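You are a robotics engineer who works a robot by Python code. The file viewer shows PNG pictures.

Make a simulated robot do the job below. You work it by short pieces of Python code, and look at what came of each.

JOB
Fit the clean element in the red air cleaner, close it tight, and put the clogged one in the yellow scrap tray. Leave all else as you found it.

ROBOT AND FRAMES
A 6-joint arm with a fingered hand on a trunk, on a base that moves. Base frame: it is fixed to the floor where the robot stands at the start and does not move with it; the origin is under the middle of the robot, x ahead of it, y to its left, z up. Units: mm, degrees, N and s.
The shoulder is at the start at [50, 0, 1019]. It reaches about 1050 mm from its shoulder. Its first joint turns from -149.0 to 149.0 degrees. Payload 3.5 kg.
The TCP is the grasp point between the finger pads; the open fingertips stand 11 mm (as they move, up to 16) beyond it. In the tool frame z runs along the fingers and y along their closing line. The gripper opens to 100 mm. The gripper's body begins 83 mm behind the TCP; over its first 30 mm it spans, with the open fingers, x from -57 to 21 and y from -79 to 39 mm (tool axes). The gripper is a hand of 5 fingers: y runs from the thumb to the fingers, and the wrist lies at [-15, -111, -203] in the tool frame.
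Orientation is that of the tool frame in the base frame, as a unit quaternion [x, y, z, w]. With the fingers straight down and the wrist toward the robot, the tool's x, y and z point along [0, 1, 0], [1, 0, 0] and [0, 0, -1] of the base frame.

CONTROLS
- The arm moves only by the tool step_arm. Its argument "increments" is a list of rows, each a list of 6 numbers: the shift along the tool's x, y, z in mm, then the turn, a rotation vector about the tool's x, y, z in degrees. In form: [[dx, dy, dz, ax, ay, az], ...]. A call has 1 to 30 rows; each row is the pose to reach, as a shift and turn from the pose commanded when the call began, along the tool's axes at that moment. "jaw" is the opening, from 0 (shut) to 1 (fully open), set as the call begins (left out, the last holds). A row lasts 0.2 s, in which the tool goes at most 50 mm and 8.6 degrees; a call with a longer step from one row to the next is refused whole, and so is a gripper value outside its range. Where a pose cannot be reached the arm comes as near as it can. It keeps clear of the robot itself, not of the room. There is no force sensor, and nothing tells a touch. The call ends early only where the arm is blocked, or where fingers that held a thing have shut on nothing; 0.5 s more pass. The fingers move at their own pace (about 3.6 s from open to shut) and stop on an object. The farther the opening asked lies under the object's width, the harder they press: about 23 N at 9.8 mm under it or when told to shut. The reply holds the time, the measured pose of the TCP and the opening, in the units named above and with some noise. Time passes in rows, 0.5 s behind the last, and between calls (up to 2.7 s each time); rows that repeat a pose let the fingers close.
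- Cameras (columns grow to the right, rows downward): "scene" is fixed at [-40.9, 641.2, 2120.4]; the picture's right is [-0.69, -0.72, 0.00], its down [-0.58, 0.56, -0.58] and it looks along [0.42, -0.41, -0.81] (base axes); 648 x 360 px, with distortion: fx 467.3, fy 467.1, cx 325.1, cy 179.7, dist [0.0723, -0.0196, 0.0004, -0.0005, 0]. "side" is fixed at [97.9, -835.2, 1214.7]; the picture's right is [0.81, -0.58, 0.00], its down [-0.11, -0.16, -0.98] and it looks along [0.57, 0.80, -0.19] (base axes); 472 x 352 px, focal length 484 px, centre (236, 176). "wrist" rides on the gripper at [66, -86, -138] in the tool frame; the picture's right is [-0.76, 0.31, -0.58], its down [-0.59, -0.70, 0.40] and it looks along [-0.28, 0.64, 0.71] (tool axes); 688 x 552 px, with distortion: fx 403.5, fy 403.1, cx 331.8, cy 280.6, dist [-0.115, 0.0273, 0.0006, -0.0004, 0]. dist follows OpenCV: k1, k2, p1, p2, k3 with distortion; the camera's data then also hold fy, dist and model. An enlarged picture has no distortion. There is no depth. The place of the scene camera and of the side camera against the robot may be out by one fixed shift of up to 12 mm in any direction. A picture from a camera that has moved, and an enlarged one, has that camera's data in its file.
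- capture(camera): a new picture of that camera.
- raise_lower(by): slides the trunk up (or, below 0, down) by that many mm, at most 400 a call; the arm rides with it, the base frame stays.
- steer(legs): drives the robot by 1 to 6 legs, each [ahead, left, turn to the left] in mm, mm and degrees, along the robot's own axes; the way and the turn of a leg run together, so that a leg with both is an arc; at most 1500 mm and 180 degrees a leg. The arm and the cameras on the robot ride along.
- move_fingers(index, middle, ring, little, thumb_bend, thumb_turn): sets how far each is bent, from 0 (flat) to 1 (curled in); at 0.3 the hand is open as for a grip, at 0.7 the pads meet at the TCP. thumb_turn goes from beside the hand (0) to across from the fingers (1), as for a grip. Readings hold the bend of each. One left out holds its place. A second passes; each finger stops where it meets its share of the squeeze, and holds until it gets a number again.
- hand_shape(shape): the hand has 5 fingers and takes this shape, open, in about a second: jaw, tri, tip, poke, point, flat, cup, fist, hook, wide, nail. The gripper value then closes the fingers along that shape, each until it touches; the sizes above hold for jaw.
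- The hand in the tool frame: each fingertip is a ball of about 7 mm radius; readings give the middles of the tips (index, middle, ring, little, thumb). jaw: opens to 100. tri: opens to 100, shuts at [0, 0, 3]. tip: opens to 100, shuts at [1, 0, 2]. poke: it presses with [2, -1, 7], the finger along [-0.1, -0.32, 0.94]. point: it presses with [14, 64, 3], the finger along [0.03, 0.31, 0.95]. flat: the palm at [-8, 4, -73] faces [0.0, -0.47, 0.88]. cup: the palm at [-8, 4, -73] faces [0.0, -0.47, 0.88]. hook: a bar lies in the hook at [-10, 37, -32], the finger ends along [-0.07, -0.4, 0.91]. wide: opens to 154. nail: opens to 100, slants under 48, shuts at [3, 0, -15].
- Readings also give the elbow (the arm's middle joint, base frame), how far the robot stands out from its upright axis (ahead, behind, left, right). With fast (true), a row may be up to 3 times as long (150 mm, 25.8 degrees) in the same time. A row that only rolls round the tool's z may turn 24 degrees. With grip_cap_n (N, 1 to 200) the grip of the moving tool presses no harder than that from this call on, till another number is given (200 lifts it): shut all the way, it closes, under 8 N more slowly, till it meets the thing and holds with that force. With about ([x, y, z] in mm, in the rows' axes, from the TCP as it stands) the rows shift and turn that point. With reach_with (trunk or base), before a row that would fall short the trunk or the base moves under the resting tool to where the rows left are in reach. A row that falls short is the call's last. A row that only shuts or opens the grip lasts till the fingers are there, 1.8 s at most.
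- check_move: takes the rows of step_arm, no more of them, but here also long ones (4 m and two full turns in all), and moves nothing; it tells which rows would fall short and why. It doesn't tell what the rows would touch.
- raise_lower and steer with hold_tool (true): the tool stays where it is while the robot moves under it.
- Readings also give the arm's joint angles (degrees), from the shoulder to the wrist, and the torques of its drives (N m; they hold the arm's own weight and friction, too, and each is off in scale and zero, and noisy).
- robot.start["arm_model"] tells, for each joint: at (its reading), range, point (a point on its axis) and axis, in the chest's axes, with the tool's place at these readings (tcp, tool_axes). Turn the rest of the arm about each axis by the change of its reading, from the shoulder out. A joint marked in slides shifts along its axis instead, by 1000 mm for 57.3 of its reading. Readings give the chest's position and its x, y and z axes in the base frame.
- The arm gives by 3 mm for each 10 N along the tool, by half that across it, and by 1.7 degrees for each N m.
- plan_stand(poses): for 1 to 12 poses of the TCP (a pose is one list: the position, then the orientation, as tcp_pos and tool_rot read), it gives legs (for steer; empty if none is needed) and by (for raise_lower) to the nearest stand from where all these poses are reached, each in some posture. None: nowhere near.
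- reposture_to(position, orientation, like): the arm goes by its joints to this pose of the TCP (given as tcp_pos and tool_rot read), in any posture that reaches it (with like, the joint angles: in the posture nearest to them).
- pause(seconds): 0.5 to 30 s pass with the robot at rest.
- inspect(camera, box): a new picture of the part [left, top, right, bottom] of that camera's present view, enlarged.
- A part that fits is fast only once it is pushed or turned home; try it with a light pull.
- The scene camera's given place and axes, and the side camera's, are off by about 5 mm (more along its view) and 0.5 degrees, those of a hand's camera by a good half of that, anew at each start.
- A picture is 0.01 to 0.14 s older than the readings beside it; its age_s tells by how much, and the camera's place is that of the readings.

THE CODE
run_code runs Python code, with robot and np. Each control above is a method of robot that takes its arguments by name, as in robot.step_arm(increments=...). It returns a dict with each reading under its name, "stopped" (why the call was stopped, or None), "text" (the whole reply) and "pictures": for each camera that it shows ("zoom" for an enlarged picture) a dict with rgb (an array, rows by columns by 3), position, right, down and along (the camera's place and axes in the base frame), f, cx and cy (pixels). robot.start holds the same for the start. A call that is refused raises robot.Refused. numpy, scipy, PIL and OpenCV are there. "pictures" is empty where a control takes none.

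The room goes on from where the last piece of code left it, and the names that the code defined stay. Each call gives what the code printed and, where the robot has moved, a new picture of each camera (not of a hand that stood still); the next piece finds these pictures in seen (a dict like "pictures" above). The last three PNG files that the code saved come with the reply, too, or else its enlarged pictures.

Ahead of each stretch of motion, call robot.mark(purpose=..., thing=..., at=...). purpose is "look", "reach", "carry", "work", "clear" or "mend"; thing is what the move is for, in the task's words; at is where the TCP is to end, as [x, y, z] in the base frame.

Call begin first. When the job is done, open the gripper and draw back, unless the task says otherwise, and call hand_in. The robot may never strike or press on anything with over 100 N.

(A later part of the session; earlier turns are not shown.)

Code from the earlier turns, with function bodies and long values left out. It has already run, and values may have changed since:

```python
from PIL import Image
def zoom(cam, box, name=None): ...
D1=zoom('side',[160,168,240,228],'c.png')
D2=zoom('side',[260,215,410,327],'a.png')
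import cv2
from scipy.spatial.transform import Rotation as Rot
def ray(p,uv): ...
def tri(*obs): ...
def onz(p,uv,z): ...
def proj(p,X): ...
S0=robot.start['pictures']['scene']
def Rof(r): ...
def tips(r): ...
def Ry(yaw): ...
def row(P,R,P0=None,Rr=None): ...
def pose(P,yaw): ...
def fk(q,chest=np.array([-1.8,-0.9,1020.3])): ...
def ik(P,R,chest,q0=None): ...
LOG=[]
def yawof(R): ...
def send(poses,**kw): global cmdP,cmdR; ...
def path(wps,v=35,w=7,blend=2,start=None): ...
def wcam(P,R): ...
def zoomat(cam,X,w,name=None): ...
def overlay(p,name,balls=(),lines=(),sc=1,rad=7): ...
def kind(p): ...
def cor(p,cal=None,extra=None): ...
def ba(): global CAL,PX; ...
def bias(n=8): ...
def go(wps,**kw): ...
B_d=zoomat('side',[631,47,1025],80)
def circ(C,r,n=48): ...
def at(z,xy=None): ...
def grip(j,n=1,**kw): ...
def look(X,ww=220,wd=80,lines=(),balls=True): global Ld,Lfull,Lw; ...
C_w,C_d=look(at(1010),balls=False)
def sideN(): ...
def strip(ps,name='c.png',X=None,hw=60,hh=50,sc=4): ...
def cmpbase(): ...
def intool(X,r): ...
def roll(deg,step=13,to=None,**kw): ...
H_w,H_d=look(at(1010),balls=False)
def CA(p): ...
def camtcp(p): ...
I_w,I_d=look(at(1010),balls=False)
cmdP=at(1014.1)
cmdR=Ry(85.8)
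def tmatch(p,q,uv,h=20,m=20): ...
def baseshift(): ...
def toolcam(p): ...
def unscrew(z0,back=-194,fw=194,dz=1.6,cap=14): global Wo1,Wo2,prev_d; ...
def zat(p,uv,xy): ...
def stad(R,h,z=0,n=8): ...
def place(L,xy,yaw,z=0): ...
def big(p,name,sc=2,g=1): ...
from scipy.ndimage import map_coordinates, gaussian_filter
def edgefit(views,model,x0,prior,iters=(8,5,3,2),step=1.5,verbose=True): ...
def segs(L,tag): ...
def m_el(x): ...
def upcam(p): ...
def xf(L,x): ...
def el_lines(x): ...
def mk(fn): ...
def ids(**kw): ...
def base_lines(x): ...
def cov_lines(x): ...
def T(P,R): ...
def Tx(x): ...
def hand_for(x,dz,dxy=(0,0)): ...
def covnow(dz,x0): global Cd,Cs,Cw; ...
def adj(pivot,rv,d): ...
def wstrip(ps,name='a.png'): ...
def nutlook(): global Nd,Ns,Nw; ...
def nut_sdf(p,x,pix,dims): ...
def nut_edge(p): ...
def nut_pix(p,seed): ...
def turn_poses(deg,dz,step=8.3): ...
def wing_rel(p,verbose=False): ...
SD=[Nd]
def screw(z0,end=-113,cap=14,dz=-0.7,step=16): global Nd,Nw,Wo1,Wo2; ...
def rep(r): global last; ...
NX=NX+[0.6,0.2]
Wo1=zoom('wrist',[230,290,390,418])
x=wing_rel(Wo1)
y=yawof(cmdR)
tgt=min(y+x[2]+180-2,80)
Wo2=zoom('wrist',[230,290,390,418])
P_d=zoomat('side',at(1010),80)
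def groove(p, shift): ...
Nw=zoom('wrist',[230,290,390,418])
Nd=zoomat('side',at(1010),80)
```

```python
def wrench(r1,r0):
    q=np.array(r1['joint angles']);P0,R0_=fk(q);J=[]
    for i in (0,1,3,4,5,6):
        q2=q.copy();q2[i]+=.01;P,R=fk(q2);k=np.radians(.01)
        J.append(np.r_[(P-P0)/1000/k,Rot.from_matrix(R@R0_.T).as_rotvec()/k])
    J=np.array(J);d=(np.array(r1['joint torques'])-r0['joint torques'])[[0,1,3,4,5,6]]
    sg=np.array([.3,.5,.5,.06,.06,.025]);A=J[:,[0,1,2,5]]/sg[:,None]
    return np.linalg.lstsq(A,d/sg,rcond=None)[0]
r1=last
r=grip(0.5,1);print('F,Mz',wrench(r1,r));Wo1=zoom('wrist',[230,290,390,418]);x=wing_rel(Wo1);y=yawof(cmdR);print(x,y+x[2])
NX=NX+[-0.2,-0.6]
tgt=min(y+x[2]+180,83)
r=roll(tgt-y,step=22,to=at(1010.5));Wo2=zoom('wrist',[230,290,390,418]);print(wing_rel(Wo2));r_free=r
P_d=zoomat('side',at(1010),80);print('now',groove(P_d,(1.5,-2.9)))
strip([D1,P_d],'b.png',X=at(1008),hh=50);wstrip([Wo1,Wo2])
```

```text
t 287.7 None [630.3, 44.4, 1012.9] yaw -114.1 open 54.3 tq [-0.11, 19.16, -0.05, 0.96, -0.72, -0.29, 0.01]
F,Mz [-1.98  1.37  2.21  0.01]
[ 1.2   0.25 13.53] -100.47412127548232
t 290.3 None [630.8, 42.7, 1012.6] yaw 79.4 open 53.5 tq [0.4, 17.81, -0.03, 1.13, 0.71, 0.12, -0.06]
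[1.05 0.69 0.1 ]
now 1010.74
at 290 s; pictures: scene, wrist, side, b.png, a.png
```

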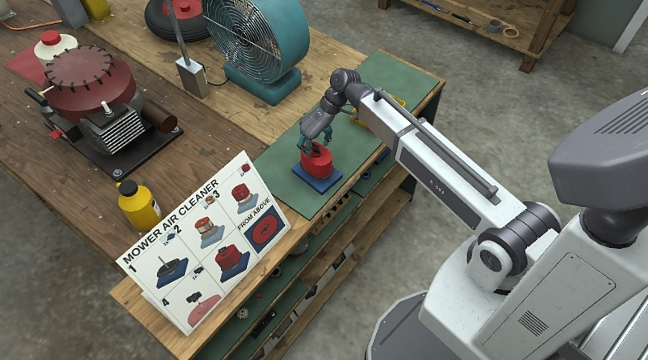

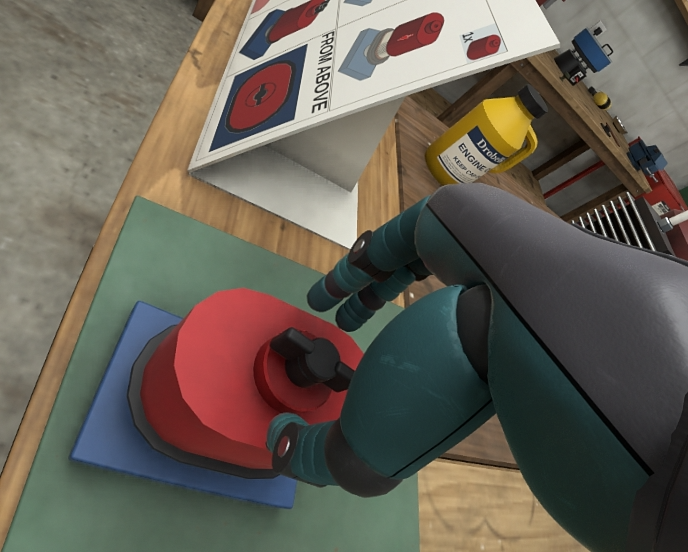

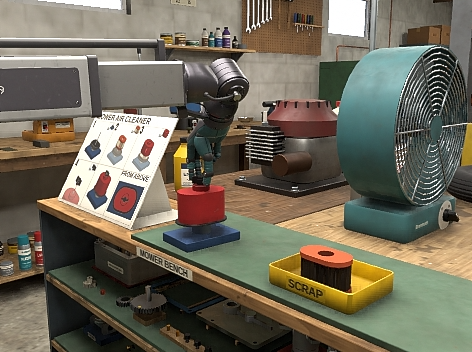

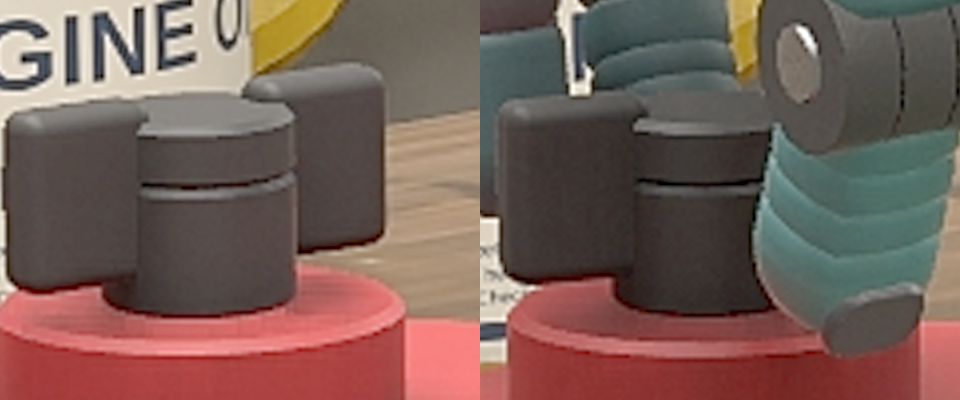

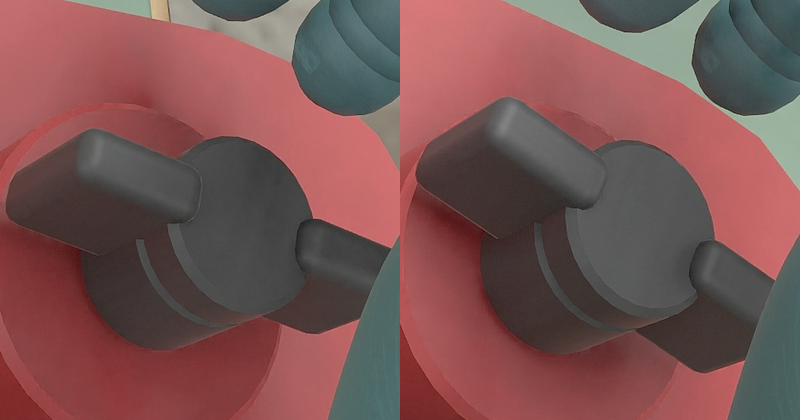

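```python
r_ref=[q for q in LOG if abs(yawof(Rof(q))+114.1)<.3 and q['opening']>45][-1]
r=grip(0,1,grip_cap_n=16)
r=roll(-113-yawof(cmdR),step=14,to=at(1010.0))
Nw=zoom('wrist',[230,290,390,418]);Nd=zoomat('side',at(1010),80);SD.append(Nd)
print(wing_rel(Nw),'F,Mz',wrench(r,r_ref),r['fingertips']);bs=baseshift();wstrip([Wo2,Nw]);strip([SD[-2],SD[-1],C_d],'b.png',X=at(1008),hh=50)
```

```text
t 293.2 None [630.5, 42.7, 1012.0] yaw 79.3 open 13.1 tq [-0.91, 18.91, -0.05, 1.38, 1.15, 0.12, 0.04]
t 296.6 None [630.4, 45.6, 1012.3] yaw -113.2 open 8.5 tq [0.41, 20.41, -0.06, -0.42, -1.23, -0.74, 0.06]
[ 0.82  0.17 14.38] F,Mz [-1.21 -1.23  3.   -0.03] [[9.3, 10.1, 2.7], [-7.7, 10.3, 3.1], [-23.0, -19.9, -55.6], [-32.3, -17.4, -61.8], [-0.8, -12.9, 2.8]]
base shift [ 1.52 -2.93  0.15] n 6 rms 0.13
at 297 s; pictures: scene, wrist, side, a.png, b.png
```

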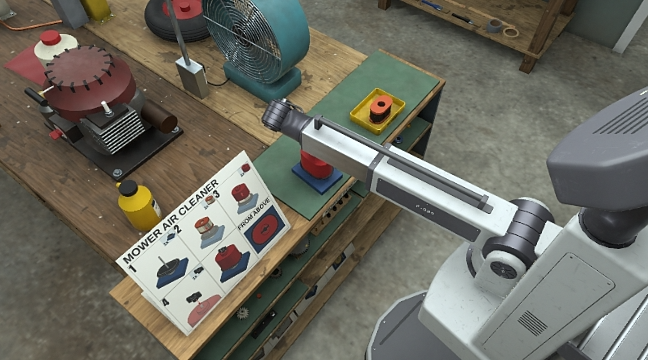

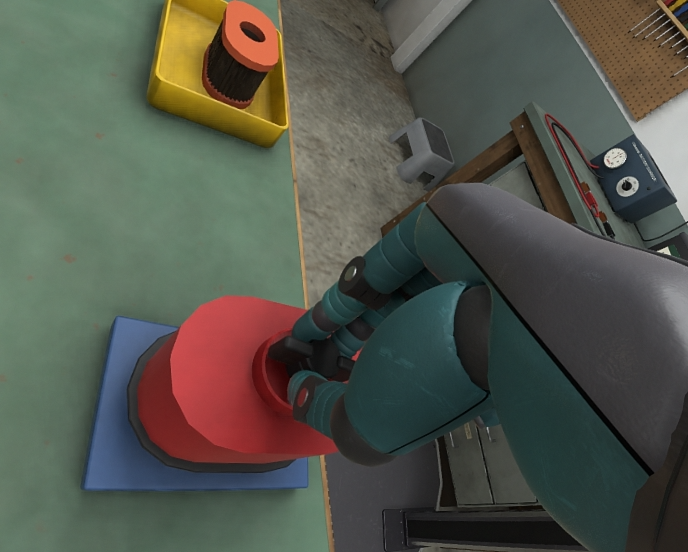

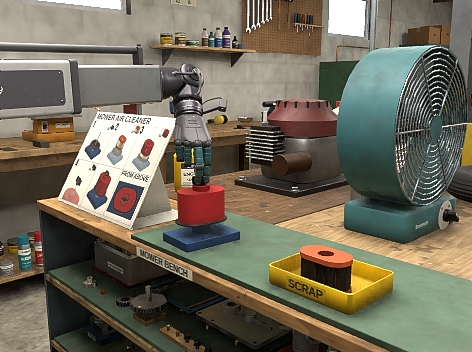

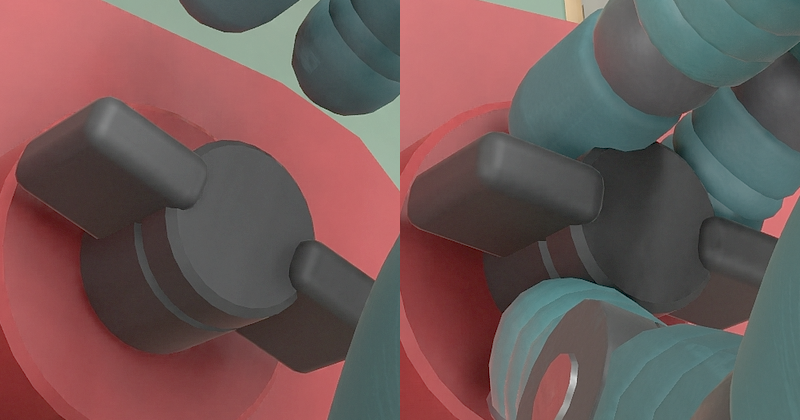

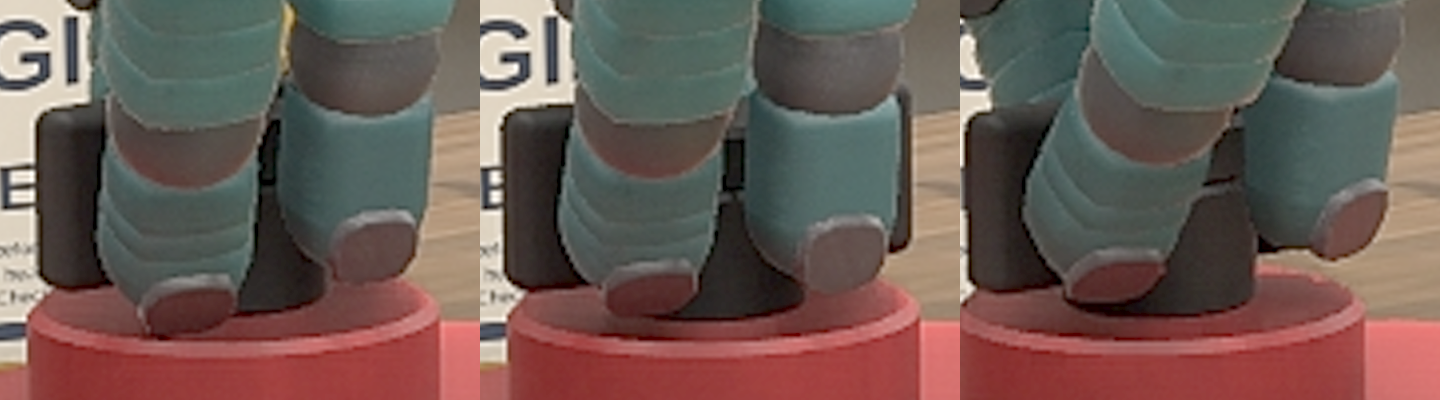

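```python
r=grip(0.5,1);Wo1=zoom('wrist',[230,290,390,418]);x=wing_rel(Wo1);y=yawof(cmdR);print(x,y+x[2])
tgt=min(y+x[2]+180,82)
r=roll(tgt-y,step=22,to=at(1010.2));Wo2=zoom('wrist',[230,290,390,418]);print(wing_rel(Wo2));r_free=r
P_d=zoomat('side',at(1010),80);print('height',groove(P_d,(1.5,-2.9)))
r=grip(0,1,grip_cap_n=200);print('F,Mz',wrench(r,r_free))
r=roll(-40,step=8,to=at(1010.0))
def tcheck():
    global Nw,Nd
    Nw=zoom('wrist',[230,290,390,418]);Nd=zoomat('side',at(1010),80);x=wing_rel(Nw)
    print('lag',x,'nut yaw',yawof(Rof(last))+x[2],last['fingertips']);b=baseshift();wstrip([Wo2,Nw]);strip([P_d,Nd],'b.png',X=at(1008),hh=50);return x,b
tcheck();
```

```text
t 298.5 None [631.0, 44.1, 1012.4] yaw -113.1 open 50.5 tq [-0.15, 19.19, -0.04, 1.01, -0.72, -0.27, 0.0]
[ 1.26  0.49 14.18] -98.81898408816615
t 301.0 None [631.2, 43.5, 1012.6] yaw 81.2 open 50.6 tq [0.2, 18.06, 0.05, 1.29, 0.79, 0.05, 0.05]
[1.57 1.07 0.08]
height 1010.24
t 303.5 None [631.3, 42.8, 1011.7] yaw 80.9 open 7.8 tq [-0.2, 19.06, 0.0, 0.55, 0.71, -0.04, 0.03]
F,Mz [-0.4  -0.27  0.4   0.04]
t 305.2 None [629.9, 42.5, 1011.4] yaw 41.0 open 6.0 tq [0.68, 17.35, 0.04, 2.89, 0.33, 1.02, -0.05]
lag [ 0.32  0.89 10.01] nut yaw 50.984546641980224 [[9.4, 8.6, 2.4], [-10.2, 10.8, 3.8], [-22.8, -19.4, -55.6], [-32.8, -18.0, -62.5], [-1.0, -13.7, 2.8]]
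base shift [ 1.53 -2.94  0.14] n 6 rms 0.11
at 305 s; pictures: scene, wrist, side, a.png, b.png
```

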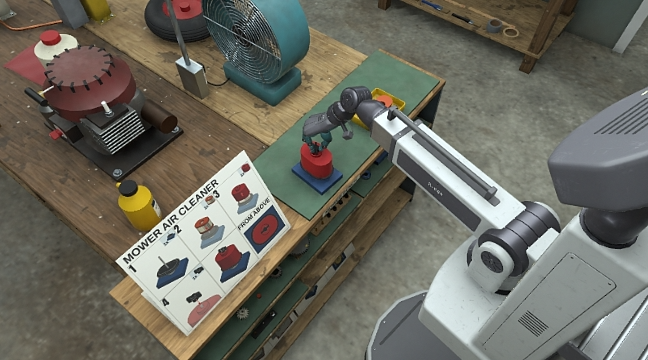

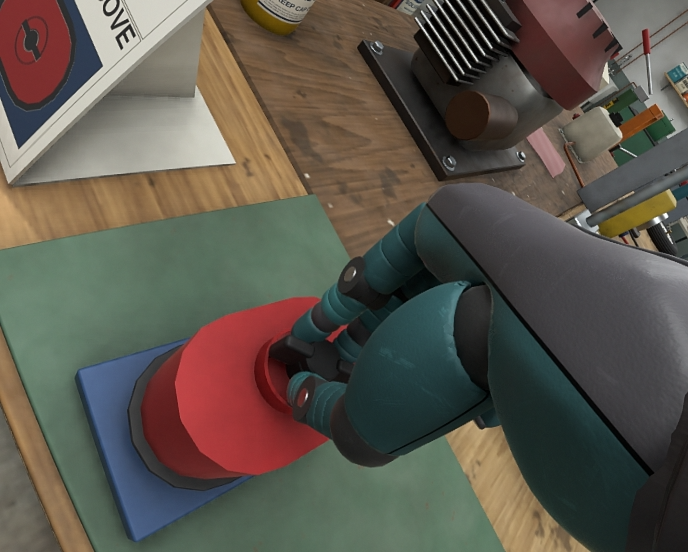

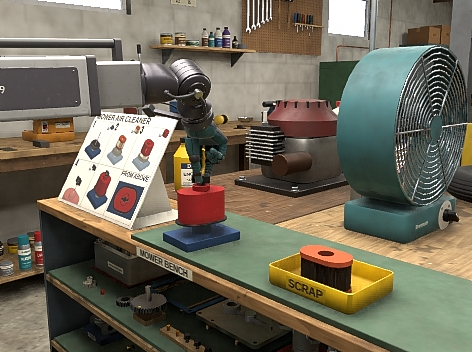

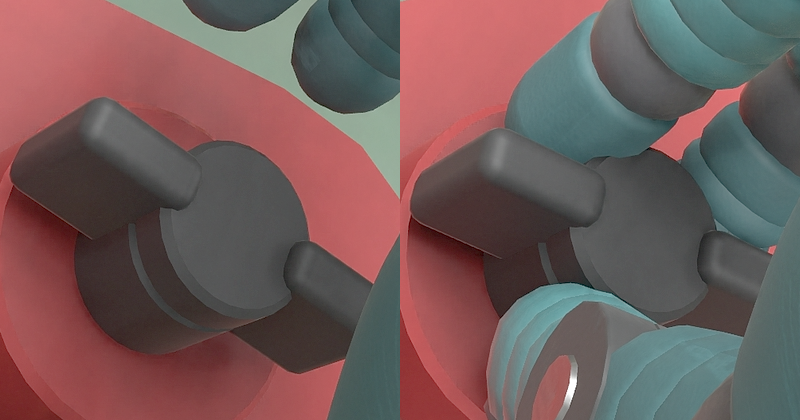

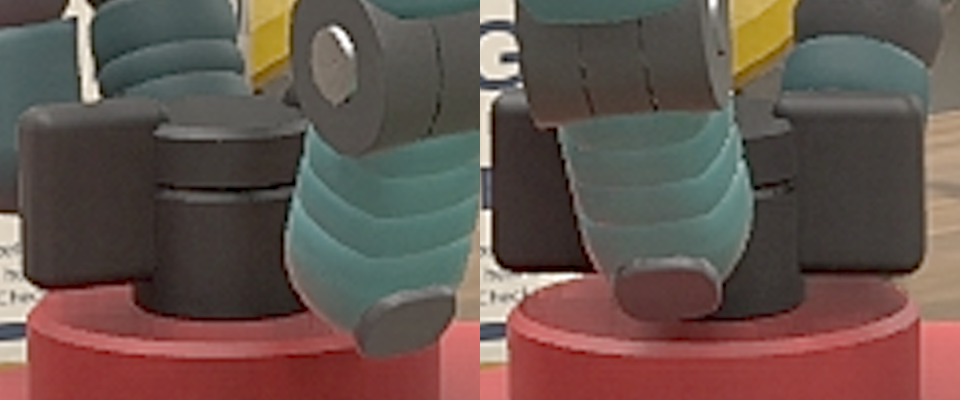

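```python
# gravity baseline of the drive torques from unloaded readings at this stand
free=[q for q in LOG if q['opening']>45 and q['chest position'][2]>1190 and np.linalg.norm(np.array(q['tcp_pos'])-at(1014))<8]
def feat(q): a=np.radians(yawof(Rof(q)));return [1,np.sin(a)]
r=roll(-30,step=8)
tcheck();
```

```text
t 306.7 None [631.2, 42.2, 1011.8] yaw 11.0 open 8.5 tq [1.19, 18.6, 0.0, 4.69, -0.33, 1.91, 0.05]
lag [ 0.53  0.51 14.23] nut yaw 25.193494947839422 [[7.8, 10.2, 2.9], [-8.0, 10.7, 3.6], [-22.8, -19.4, -55.6], [-32.8, -18.0, -62.5], [-0.7, -11.8, 3.0]]
base shift [ 1.57 -2.93  0.15] n 6 rms 0.11
at 307 s; pictures: scene, wrist, side, a.png, b.png
```

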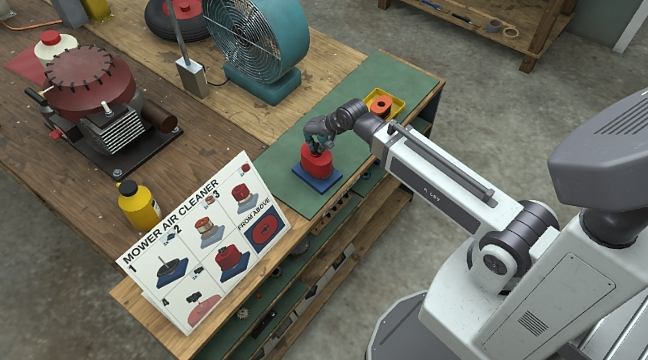

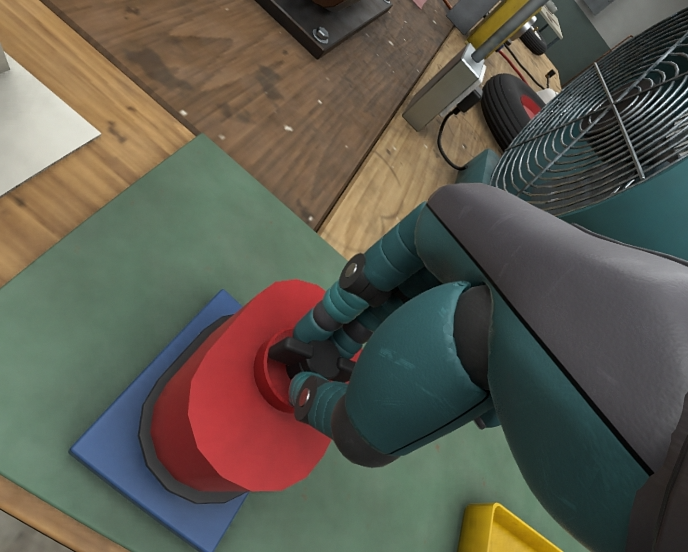

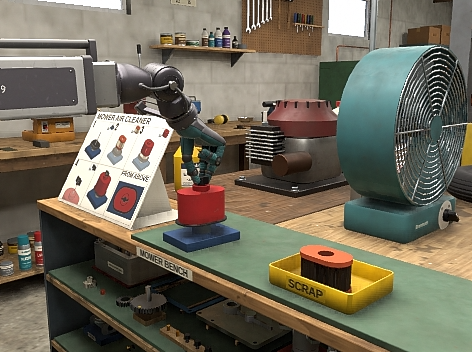

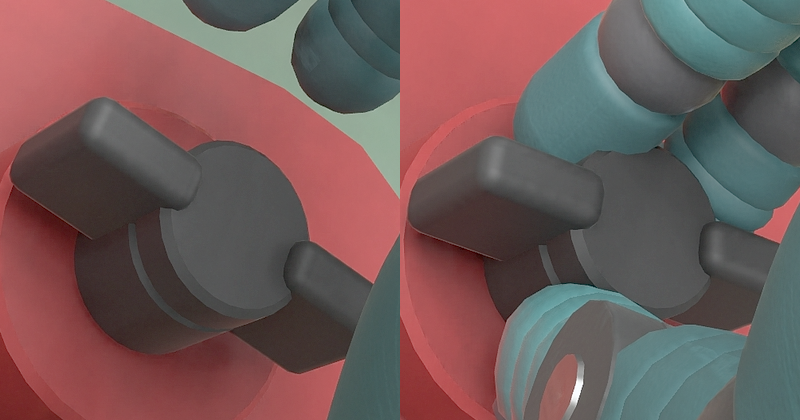

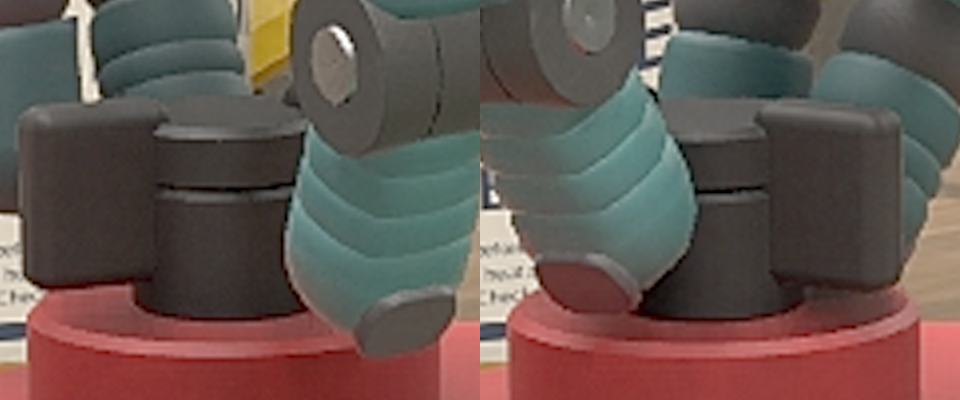

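```python
IDX=[0,1,3,4,5,6]
def jac(q):
    q=np.array(q,float);P0,R0_=fk(q);J=[]
    for i in IDX:
        q2=q.copy();q2[i]+=.01;P,R=fk(q2);k=np.radians(.01)
        J.append(np.r_[(P-P0)/1000/k,Rot.from_matrix(R@R0_.T).as_rotvec()/k])
    return np.array(J),R0_
def gfeat(q):
    J,R=jac(q);el=np.radians(q[1]-90);F=[]
    for j in range(6):
        f=[1,J[j,2]]+[.1*np.cross(J[j,3:],R[:,k])[2] for k in range(3)]
        f+={1:[np.cos(el),np.cos(el)*q[3]/20],2:[np.sin(el),0]}.get(j,[0,0]);F.append(f)
    return np.array(F)
free=[q for q in LOG if (q['opening']>24 and q['bend'][2]<.955)];print(len(free))
Fm=np.array([gfeat(q['joint angles']) for q in free]);Tm=np.array([np.array(q['joint torques'])[IDX] for q in free])
GC=np.array([np.linalg.solve(Fm[:,j].T@Fm[:,j]+1e-5*np.eye(7),Fm[:,j].T@Tm[:,j]) for j in range(6)])
print(((Fm*GC).sum(2)-Tm).std(0))
def wr(r):
    J,_=jac(r['joint angles']);d=np.array(r['joint torques'])[IDX]-(gfeat(r['joint angles'])*GC).sum(1)
    sg=np.array([.3,.5,.5,.07,.07,.03]);A=J[:,[0,1,2,5]]/sg[:,None]
    return np.linalg.lstsq(A,d/sg,rcond=None)[0]
for q in LOG:
    if q['opening']<15 and (q['t']<62 or q['t']>270): print(q['t'],round(yawof(Rof(q))),wr(q))
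```

```text
60
[0.2  0.28 0.39 0.04 0.04 0.03]
12.3 -88 [ 2.36  0.27  1.63 -0.03]
14.0 -43 [ 2.32 -1.76  0.31 -0.02]
16.2 63 [ 5.92 -1.5   1.44  0.08]
26.4 -115 [-0.47  0.5   1.16  0.03]
30.1 90 [ 3.33 -3.15  4.5   0.07]
37.4 -106 [-0.67  0.03  0.87  0.02]
40.8 86 [-0.39 -2.37  1.43 -0.01]
47.8 -107 [-4.4   0.08  1.77  0.06]
51.1 86 [-4.59 -2.53  5.83 -0.06]
51.4 86 [-4.39 -2.77  5.97 -0.02]
58.8 -84 [ 0.21 -1.48  1.09  0.03]
61.4 70 [-0.78  1.09  4.92 -0.01]
272.6 77 [-0.06  0.77 -0.47 -0.03]
275.7 -113 [-0.75 -0.51  0.05  0.02]
282.5 75 [-1.04  0.67  1.02 -0.01]
285.8 -114 [-1.9   1.42  2.29 -0.01]
293.2 79 [ 0.29  1.52  1.08 -0.02]
296.6 -113 [-1.15 -1.03  3.23 -0.04]
303.5 81 [-0.54 -0.18  0.82 -0.01]
305.2 41 [ 1.75 -1.08  0.49 -0.01]
306.7 11 [ 3.54 -2.09  2.75 -0.1 ]
at 307 s; pictures: none, as the robot has not moved
```

```python
r=roll(-20,step=5)
tcheck();print('F,Mz',wr(r))
```

```text
t 308.1 None [630.6, 44.2, 1012.4] yaw -8.9 open 5.2 tq [2.27, 17.61, 0.07, 0.49, -1.13, 0.86, 0.06]
lag [-0.26  0.92 20.76] nut yaw 11.838890769374034 [[7.4, 7.2, 1.8], [-9.6, 9.8, 3.0], [-22.8, -19.4, -55.6], [-32.8, -18.0, -62.5], [-1.7, -12.8, 1.7]]
base shift [ 1.57 -2.96  0.13] n 6 rms 0.14
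F,Mz [-0.56 -3.91  2.84 -0.21]
at 308 s; pictures: scene, wrist, side, a.png, b.png
```

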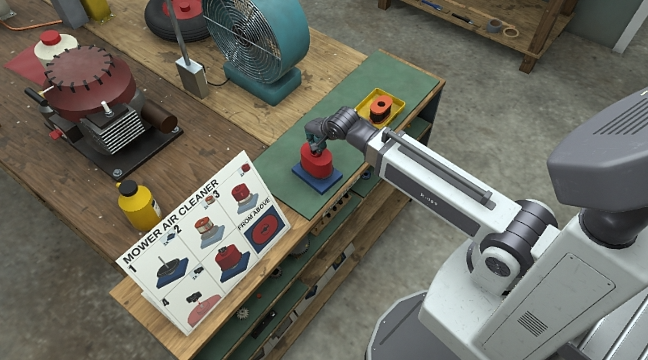

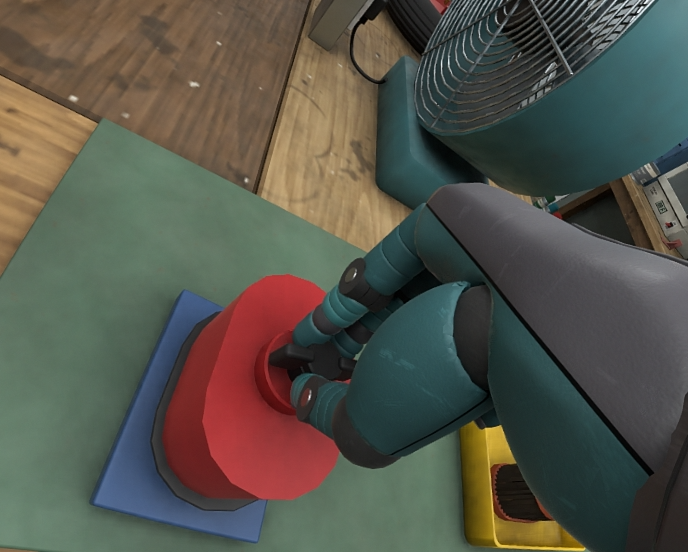

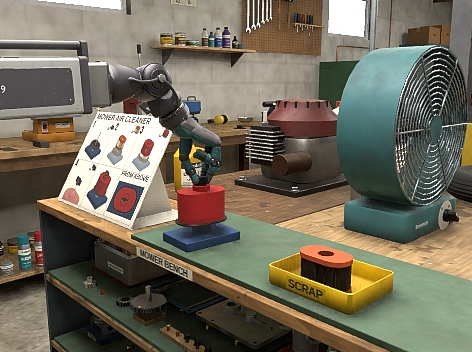

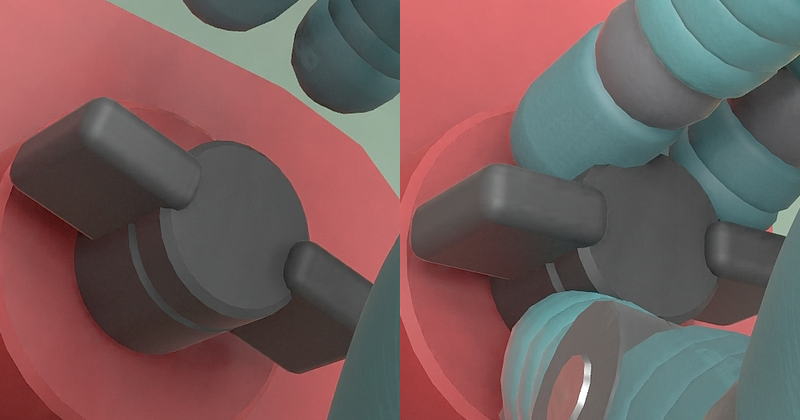

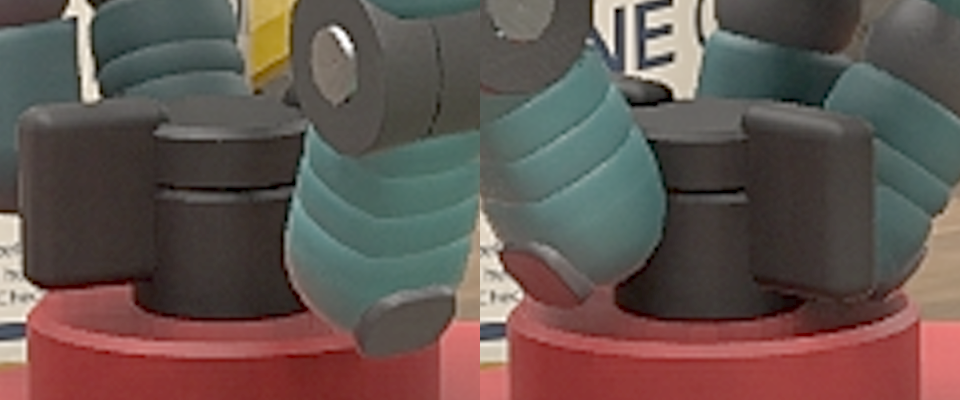

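```python
r=roll(-15,step=4)
tcheck();print('F,Mz',wr(r))
```

```text
t 309.6 None [630.9, 43.2, 1012.5] yaw -23.6 open 4.9 tq [0.41, 17.37, 0.02, -2.55, -0.59, 0.07, 0.16]
lag [-0.02  1.03 25.96] nut yaw 2.3843872516466824 [[7.4, 7.2, 1.8], [-6.9, 10.8, 4.5], [-22.8, -19.4, -55.6], [-32.8, -18.0, -62.5], [-1.7, -12.8, 1.7]]
base shift [ 1.39 -3.21 -0.01] n 6 rms 0.18
F,Mz [-3.95 -0.36  2.92 -0.31]
at 310 s; pictures: scene, wrist, side, a.png, b.png
```

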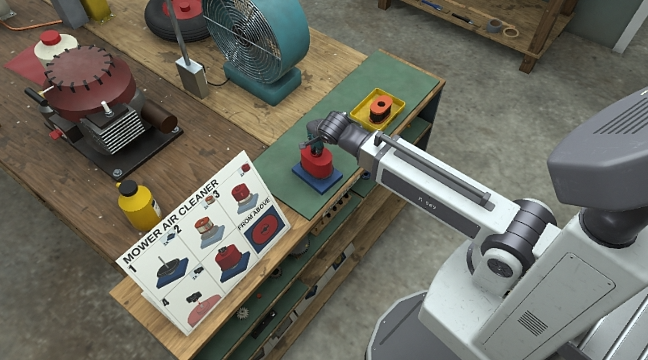

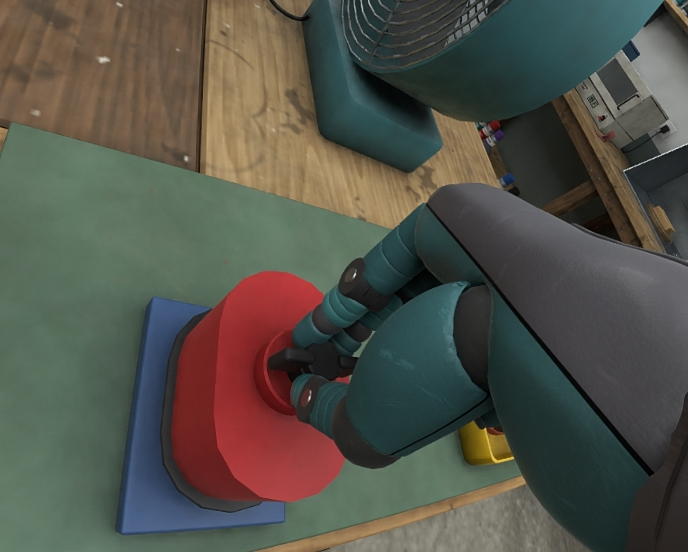

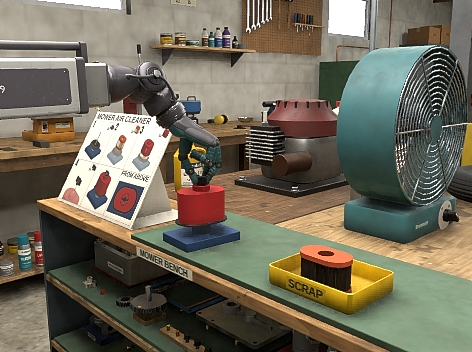

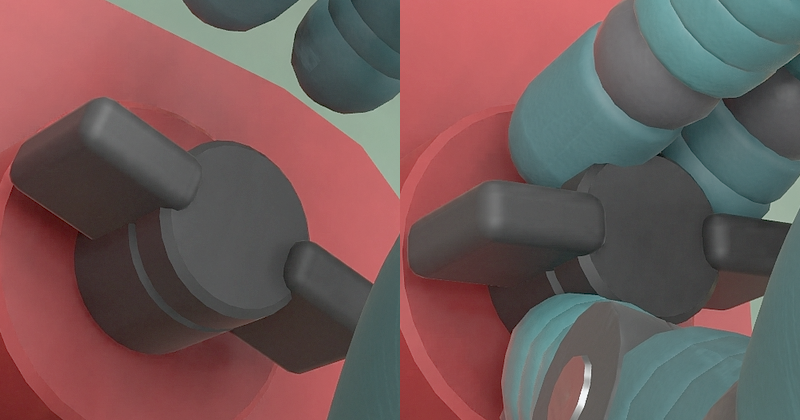

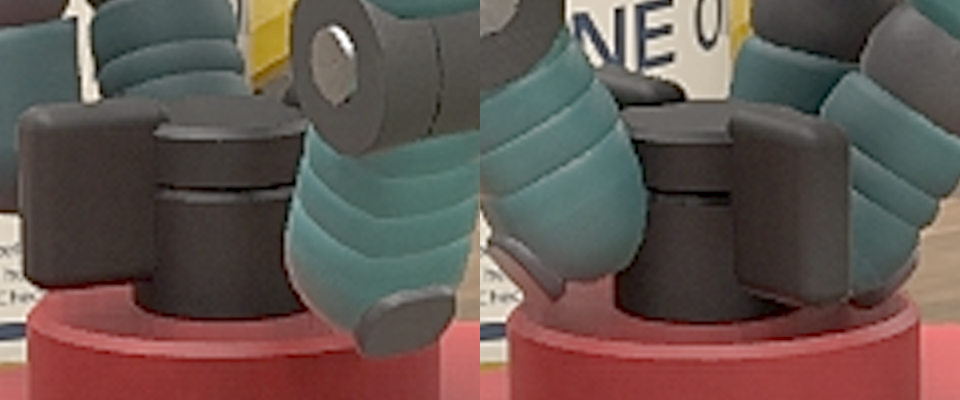

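```python
r=roll(-10,step=4,to=cmdP+[0.3,0,-1.0])
tcheck();print('F,Mz',wr(r))
```

```text
t 310.6 None [631.8, 44.9, 1011.0] yaw -33.3 open 4.7 tq [0.83, 15.94, -0.03, -1.84, -0.9, -0.06, 0.18]
lag [-0.74  0.83 26.62] nut yaw -6.667116005193726 [[7.4, 7.2, 1.8], [-8.8, 10.5, 3.9], [-22.8, -19.4, -55.6], [-32.8, -18.0, -62.5], [-1.1, -13.6, 2.9]]
base shift [ 1.3  -3.33 -0.09] n 6 rms 0.18
F,Mz [-2.63 -1.31  0.99 -0.34]
at 311 s; pictures: scene, wrist, side, a.png, b.png
```

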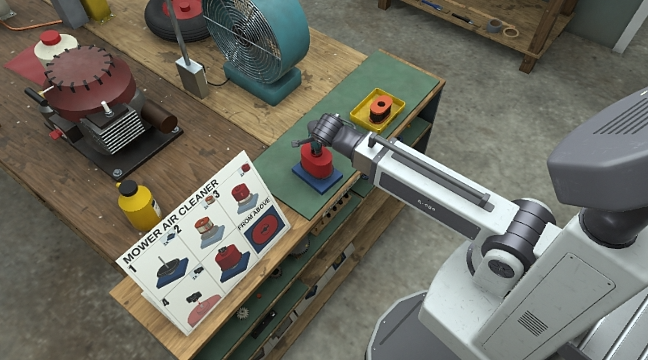

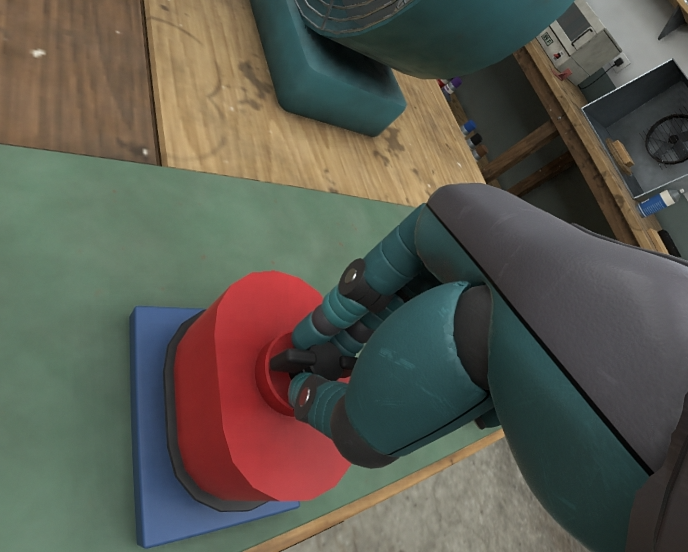

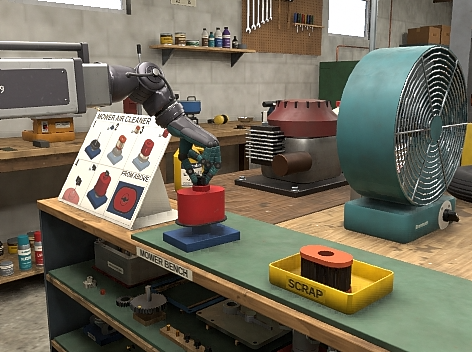

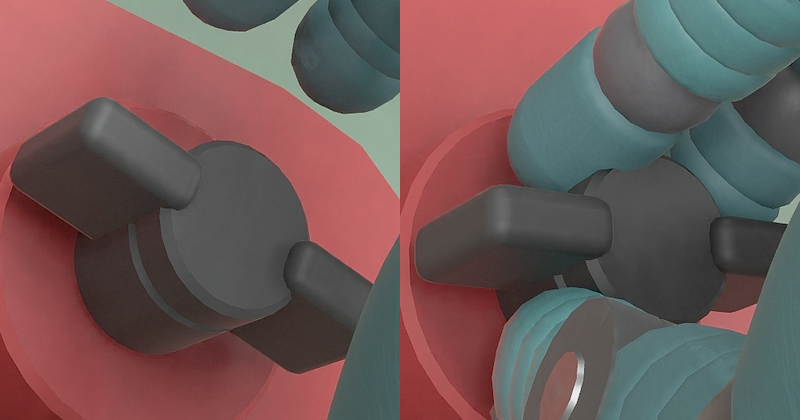

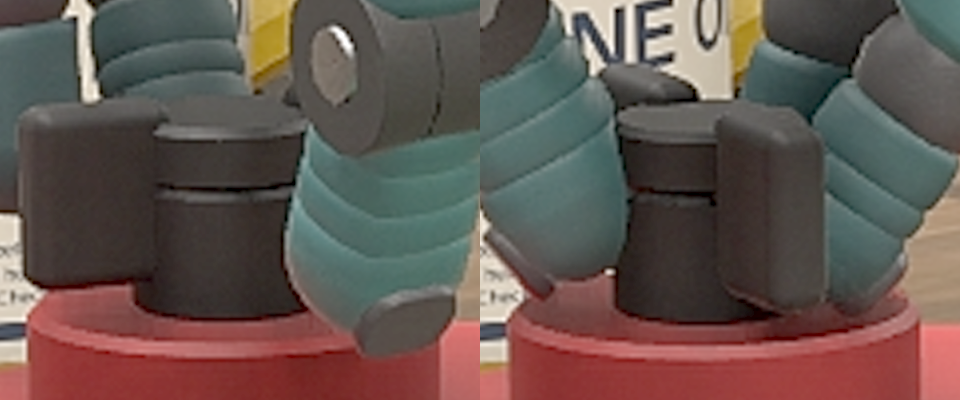

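```python
r=roll(-12,step=4,to=cmdP+[0.2,0.1,-0.6])
tcheck();print('F,Mz',wr(r))
```

```text
t 311.7 None [631.9, 44.8, 1010.9] yaw -45.3 open 6.4 tq [1.06, 15.95, -0.15, -2.81, -0.88, -0.53, 0.2]
lag [-1.07  0.76 30.69] nut yaw -14.640156635143939 [[7.8, 7.2, 1.6], [-8.2, 10.6, 3.7], [-22.8, -19.4, -55.6], [-32.8, -18.0, -62.5], [-1.0, -14.1, 2.0]]
base shift [ 1.1  -3.52 -0.27] n 6 rms 0.18
F,Mz [-3.55 -1.26  0.29 -0.42]
at 312 s; pictures: scene, wrist, side, a.png, b.png
```

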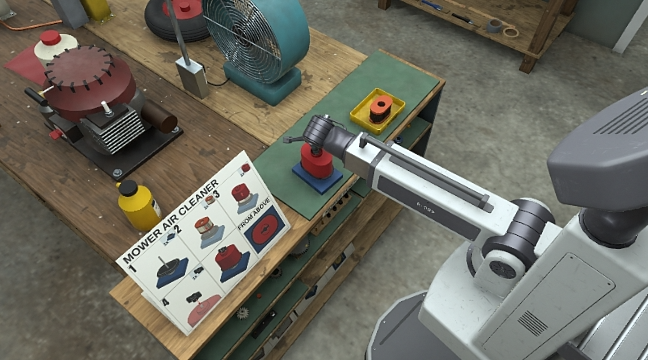

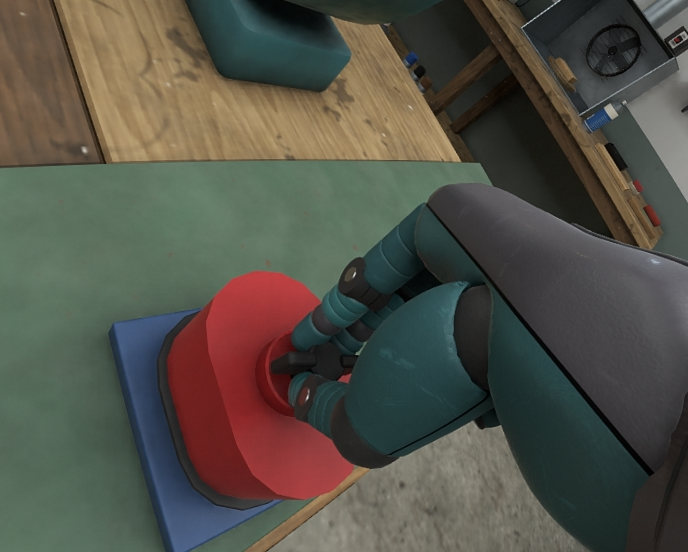

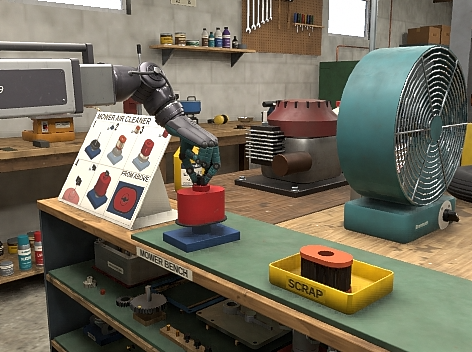

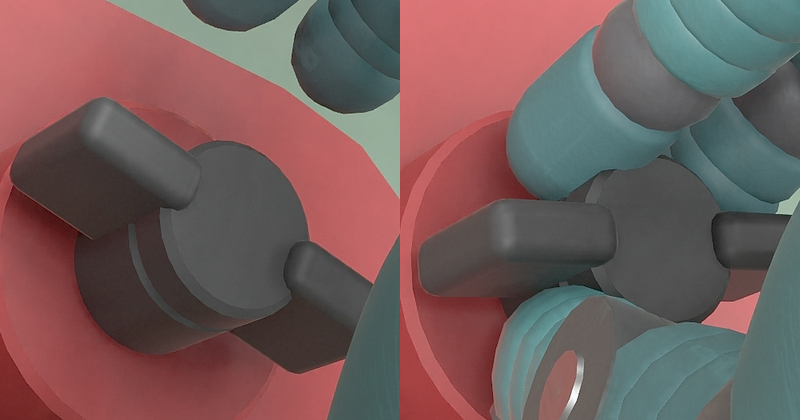

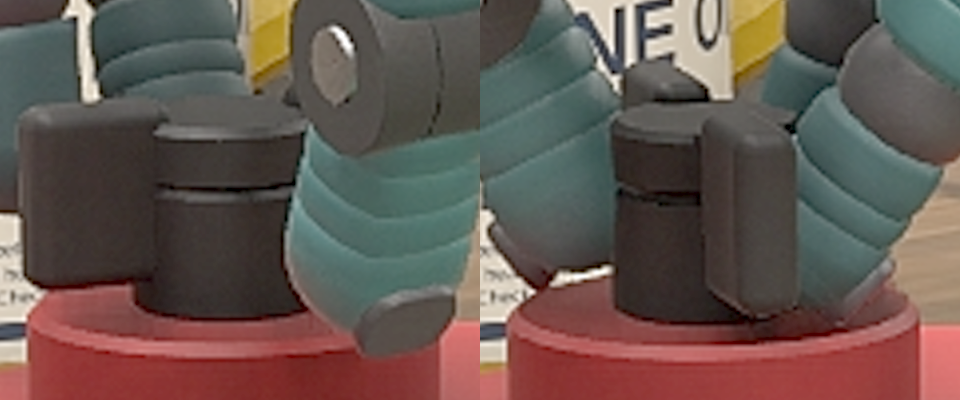

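```python
r=roll(-12,step=4,to=cmdP+[0.2,0.1,-0.3])
tcheck();print('F,Mz',wr(r))
```

```text
t 312.9 None [631.7, 44.8, 1011.1] yaw -57.2 open 5.6 tq [0.55, 16.15, -0.07, -1.95, -0.64, -0.6, 0.26]
lag [-2.16  0.22 35.37] nut yaw -21.858449160080056 [[7.8, 7.2, 1.6], [-7.6, 11.6, 3.4], [-22.8, -19.4, -55.6], [-32.8, -18.0, -62.5], [1.7, -12.7, 1.3]]
base shift [ 0.08 -4.15 -1.04] n 6 rms 0.28
F,Mz [-3.01 -0.1  -0.56 -0.47]
at 313 s; pictures: scene, wrist, side, a.png, b.png
```

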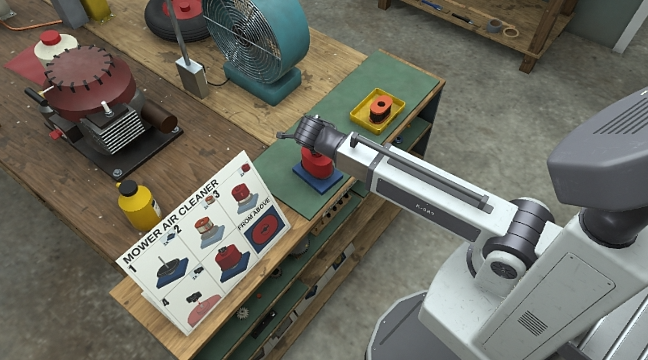

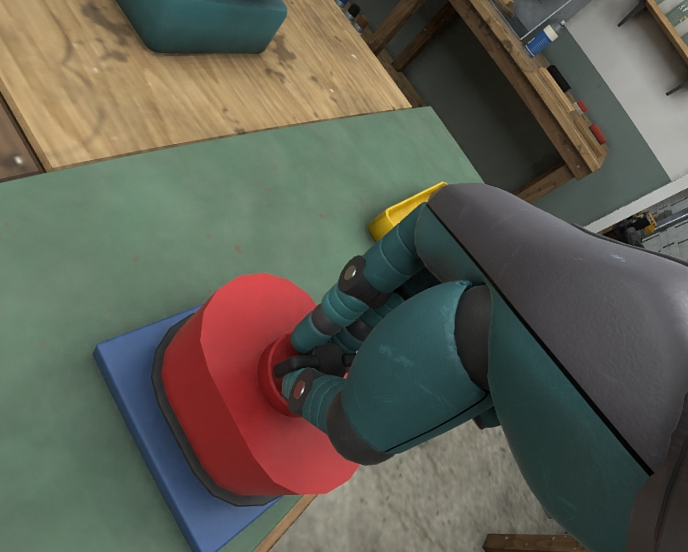

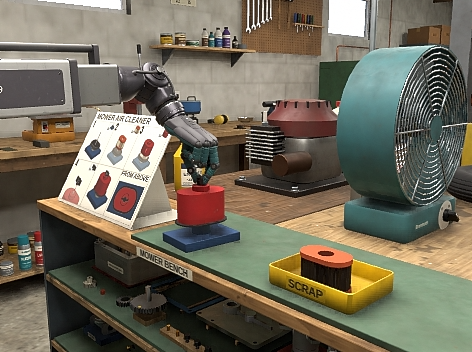

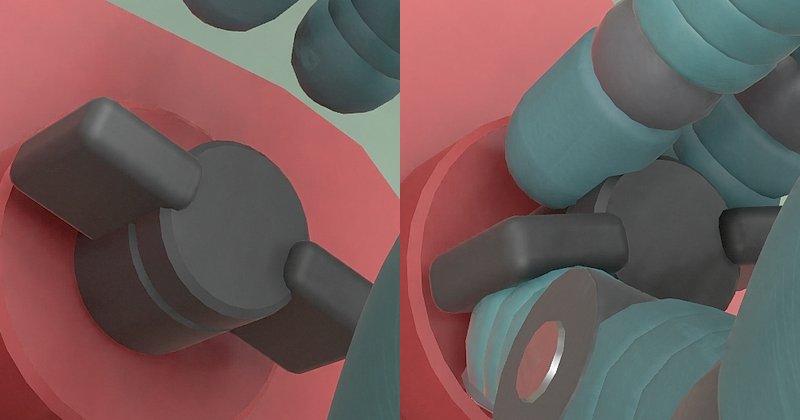

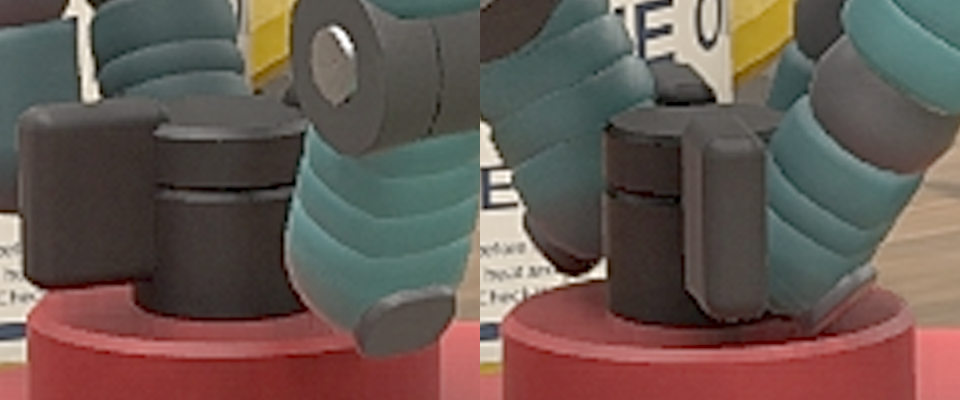

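```python
END=np.array([560,-40,1150.])
robot.mark(purpose='clear',thing='wing nut',at=END.tolist())
r=grip(0.55,1)
Wf=zoom('wrist',[230,290,390,418]);x=wing_rel(Wf);print(x,'nut yaw',yawof(Rof(r))+x[2]);wstrip([Nw,Wf]);bs=baseshift()
ps=path([(cmdP+[0,0,45],cmdR,22),(END,-45)],v=34,blend=2);print(robot.check_move(increments=[row(*p) for p in ps])['text'][:200])
```

```text
t 314.7 None [631.1, 42.7, 1010.5] yaw -58.0 open 56.4 tq [-0.01, 17.04, 0.06, 1.13, -0.81, 0.33, 0.0]
[-1.75 -0.28 35.5 ] nut yaw -22.453545871572594
base shift [-0.02 -4.21 -1.01] n 6 rms 0.2
would fall short: row 9 (row 9: joint 3 at its end (1 is at the shoulder); short by 9.0 mm and 1.0 degrees; the last pose is in reach with the trunk moved by -50.0 mm; with reach_with the robot looks
at 315 s; pictures: scene, wrist, side, a.png
```

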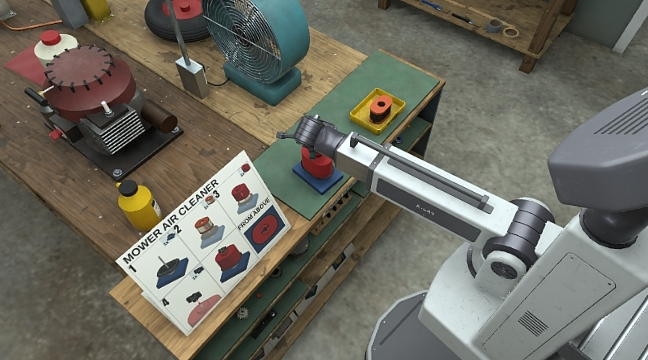

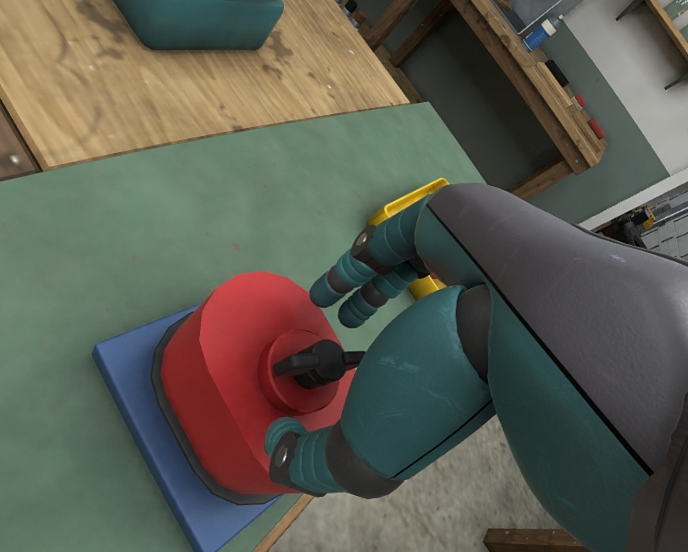

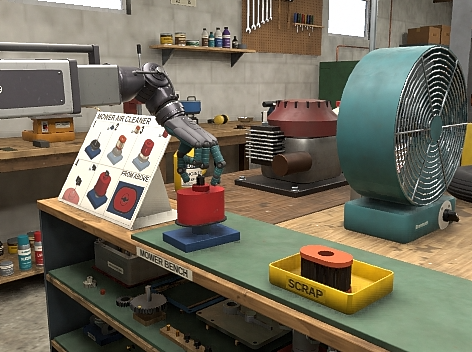

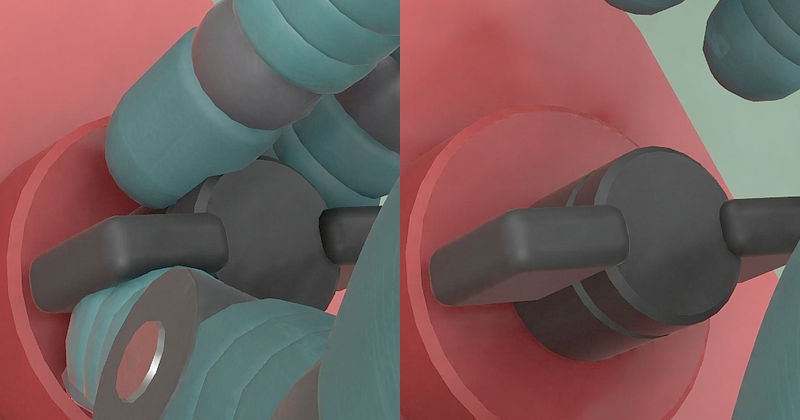

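```python
END=np.array([575,-70,1165.])
robot.mark(purpose='clear',thing='air cleaner',at=END.tolist())
ps=path([(cmdP+[0,0,45],cmdR,22),(END,cmdR)],v=34,blend=2);t=robot.check_move(increments=[row(*p) for p in ps])['text'];print(t[:100])
assert t.startswith('every')
r=send(ps,jaw=1.0)
Fd=zoom('side',[160,168,240,228]);bs=baseshift();print('nut height',groove(Fd,bs[:2]),'start',groove(D1,(0,0)))
Image.fromarray(cv2.resize(np.hstack([D1['rgb'],Fd['rgb']]),None,fx=1.6,fy=1.6,interpolation=cv2.INTER_CUBIC)).save('a.png')
Ft=zoom('side',[260,215,410,327]);Image.fromarray(np.hstack([D2['rgb'],Ft['rgb']])).save('b.png')
Sf=robot.capture(camera='scene')['pictures']['scene'];Image.fromarray(np.vstack([S0['rgb'],Sf['rgb']])).save('c.png')
```

```text
every row is in reach
fingertips at the last pose, as now bent (base frame): [[600.0, -95.0, 1163.0]
t 317.3 None [572.9, -72.1, 1167.9] yaw -58.0 open 98.3 tq [-0.32, 14.42, -0.06, 9.71, -0.81, 0.54, 0.06]
base shift [-0.01 -4.23 -1.01] n 6 rms 0.2
nut height 1010.14 start 1010.22
at 317 s; pictures: scene, wrist, side, a.png, b.png, c.png
```

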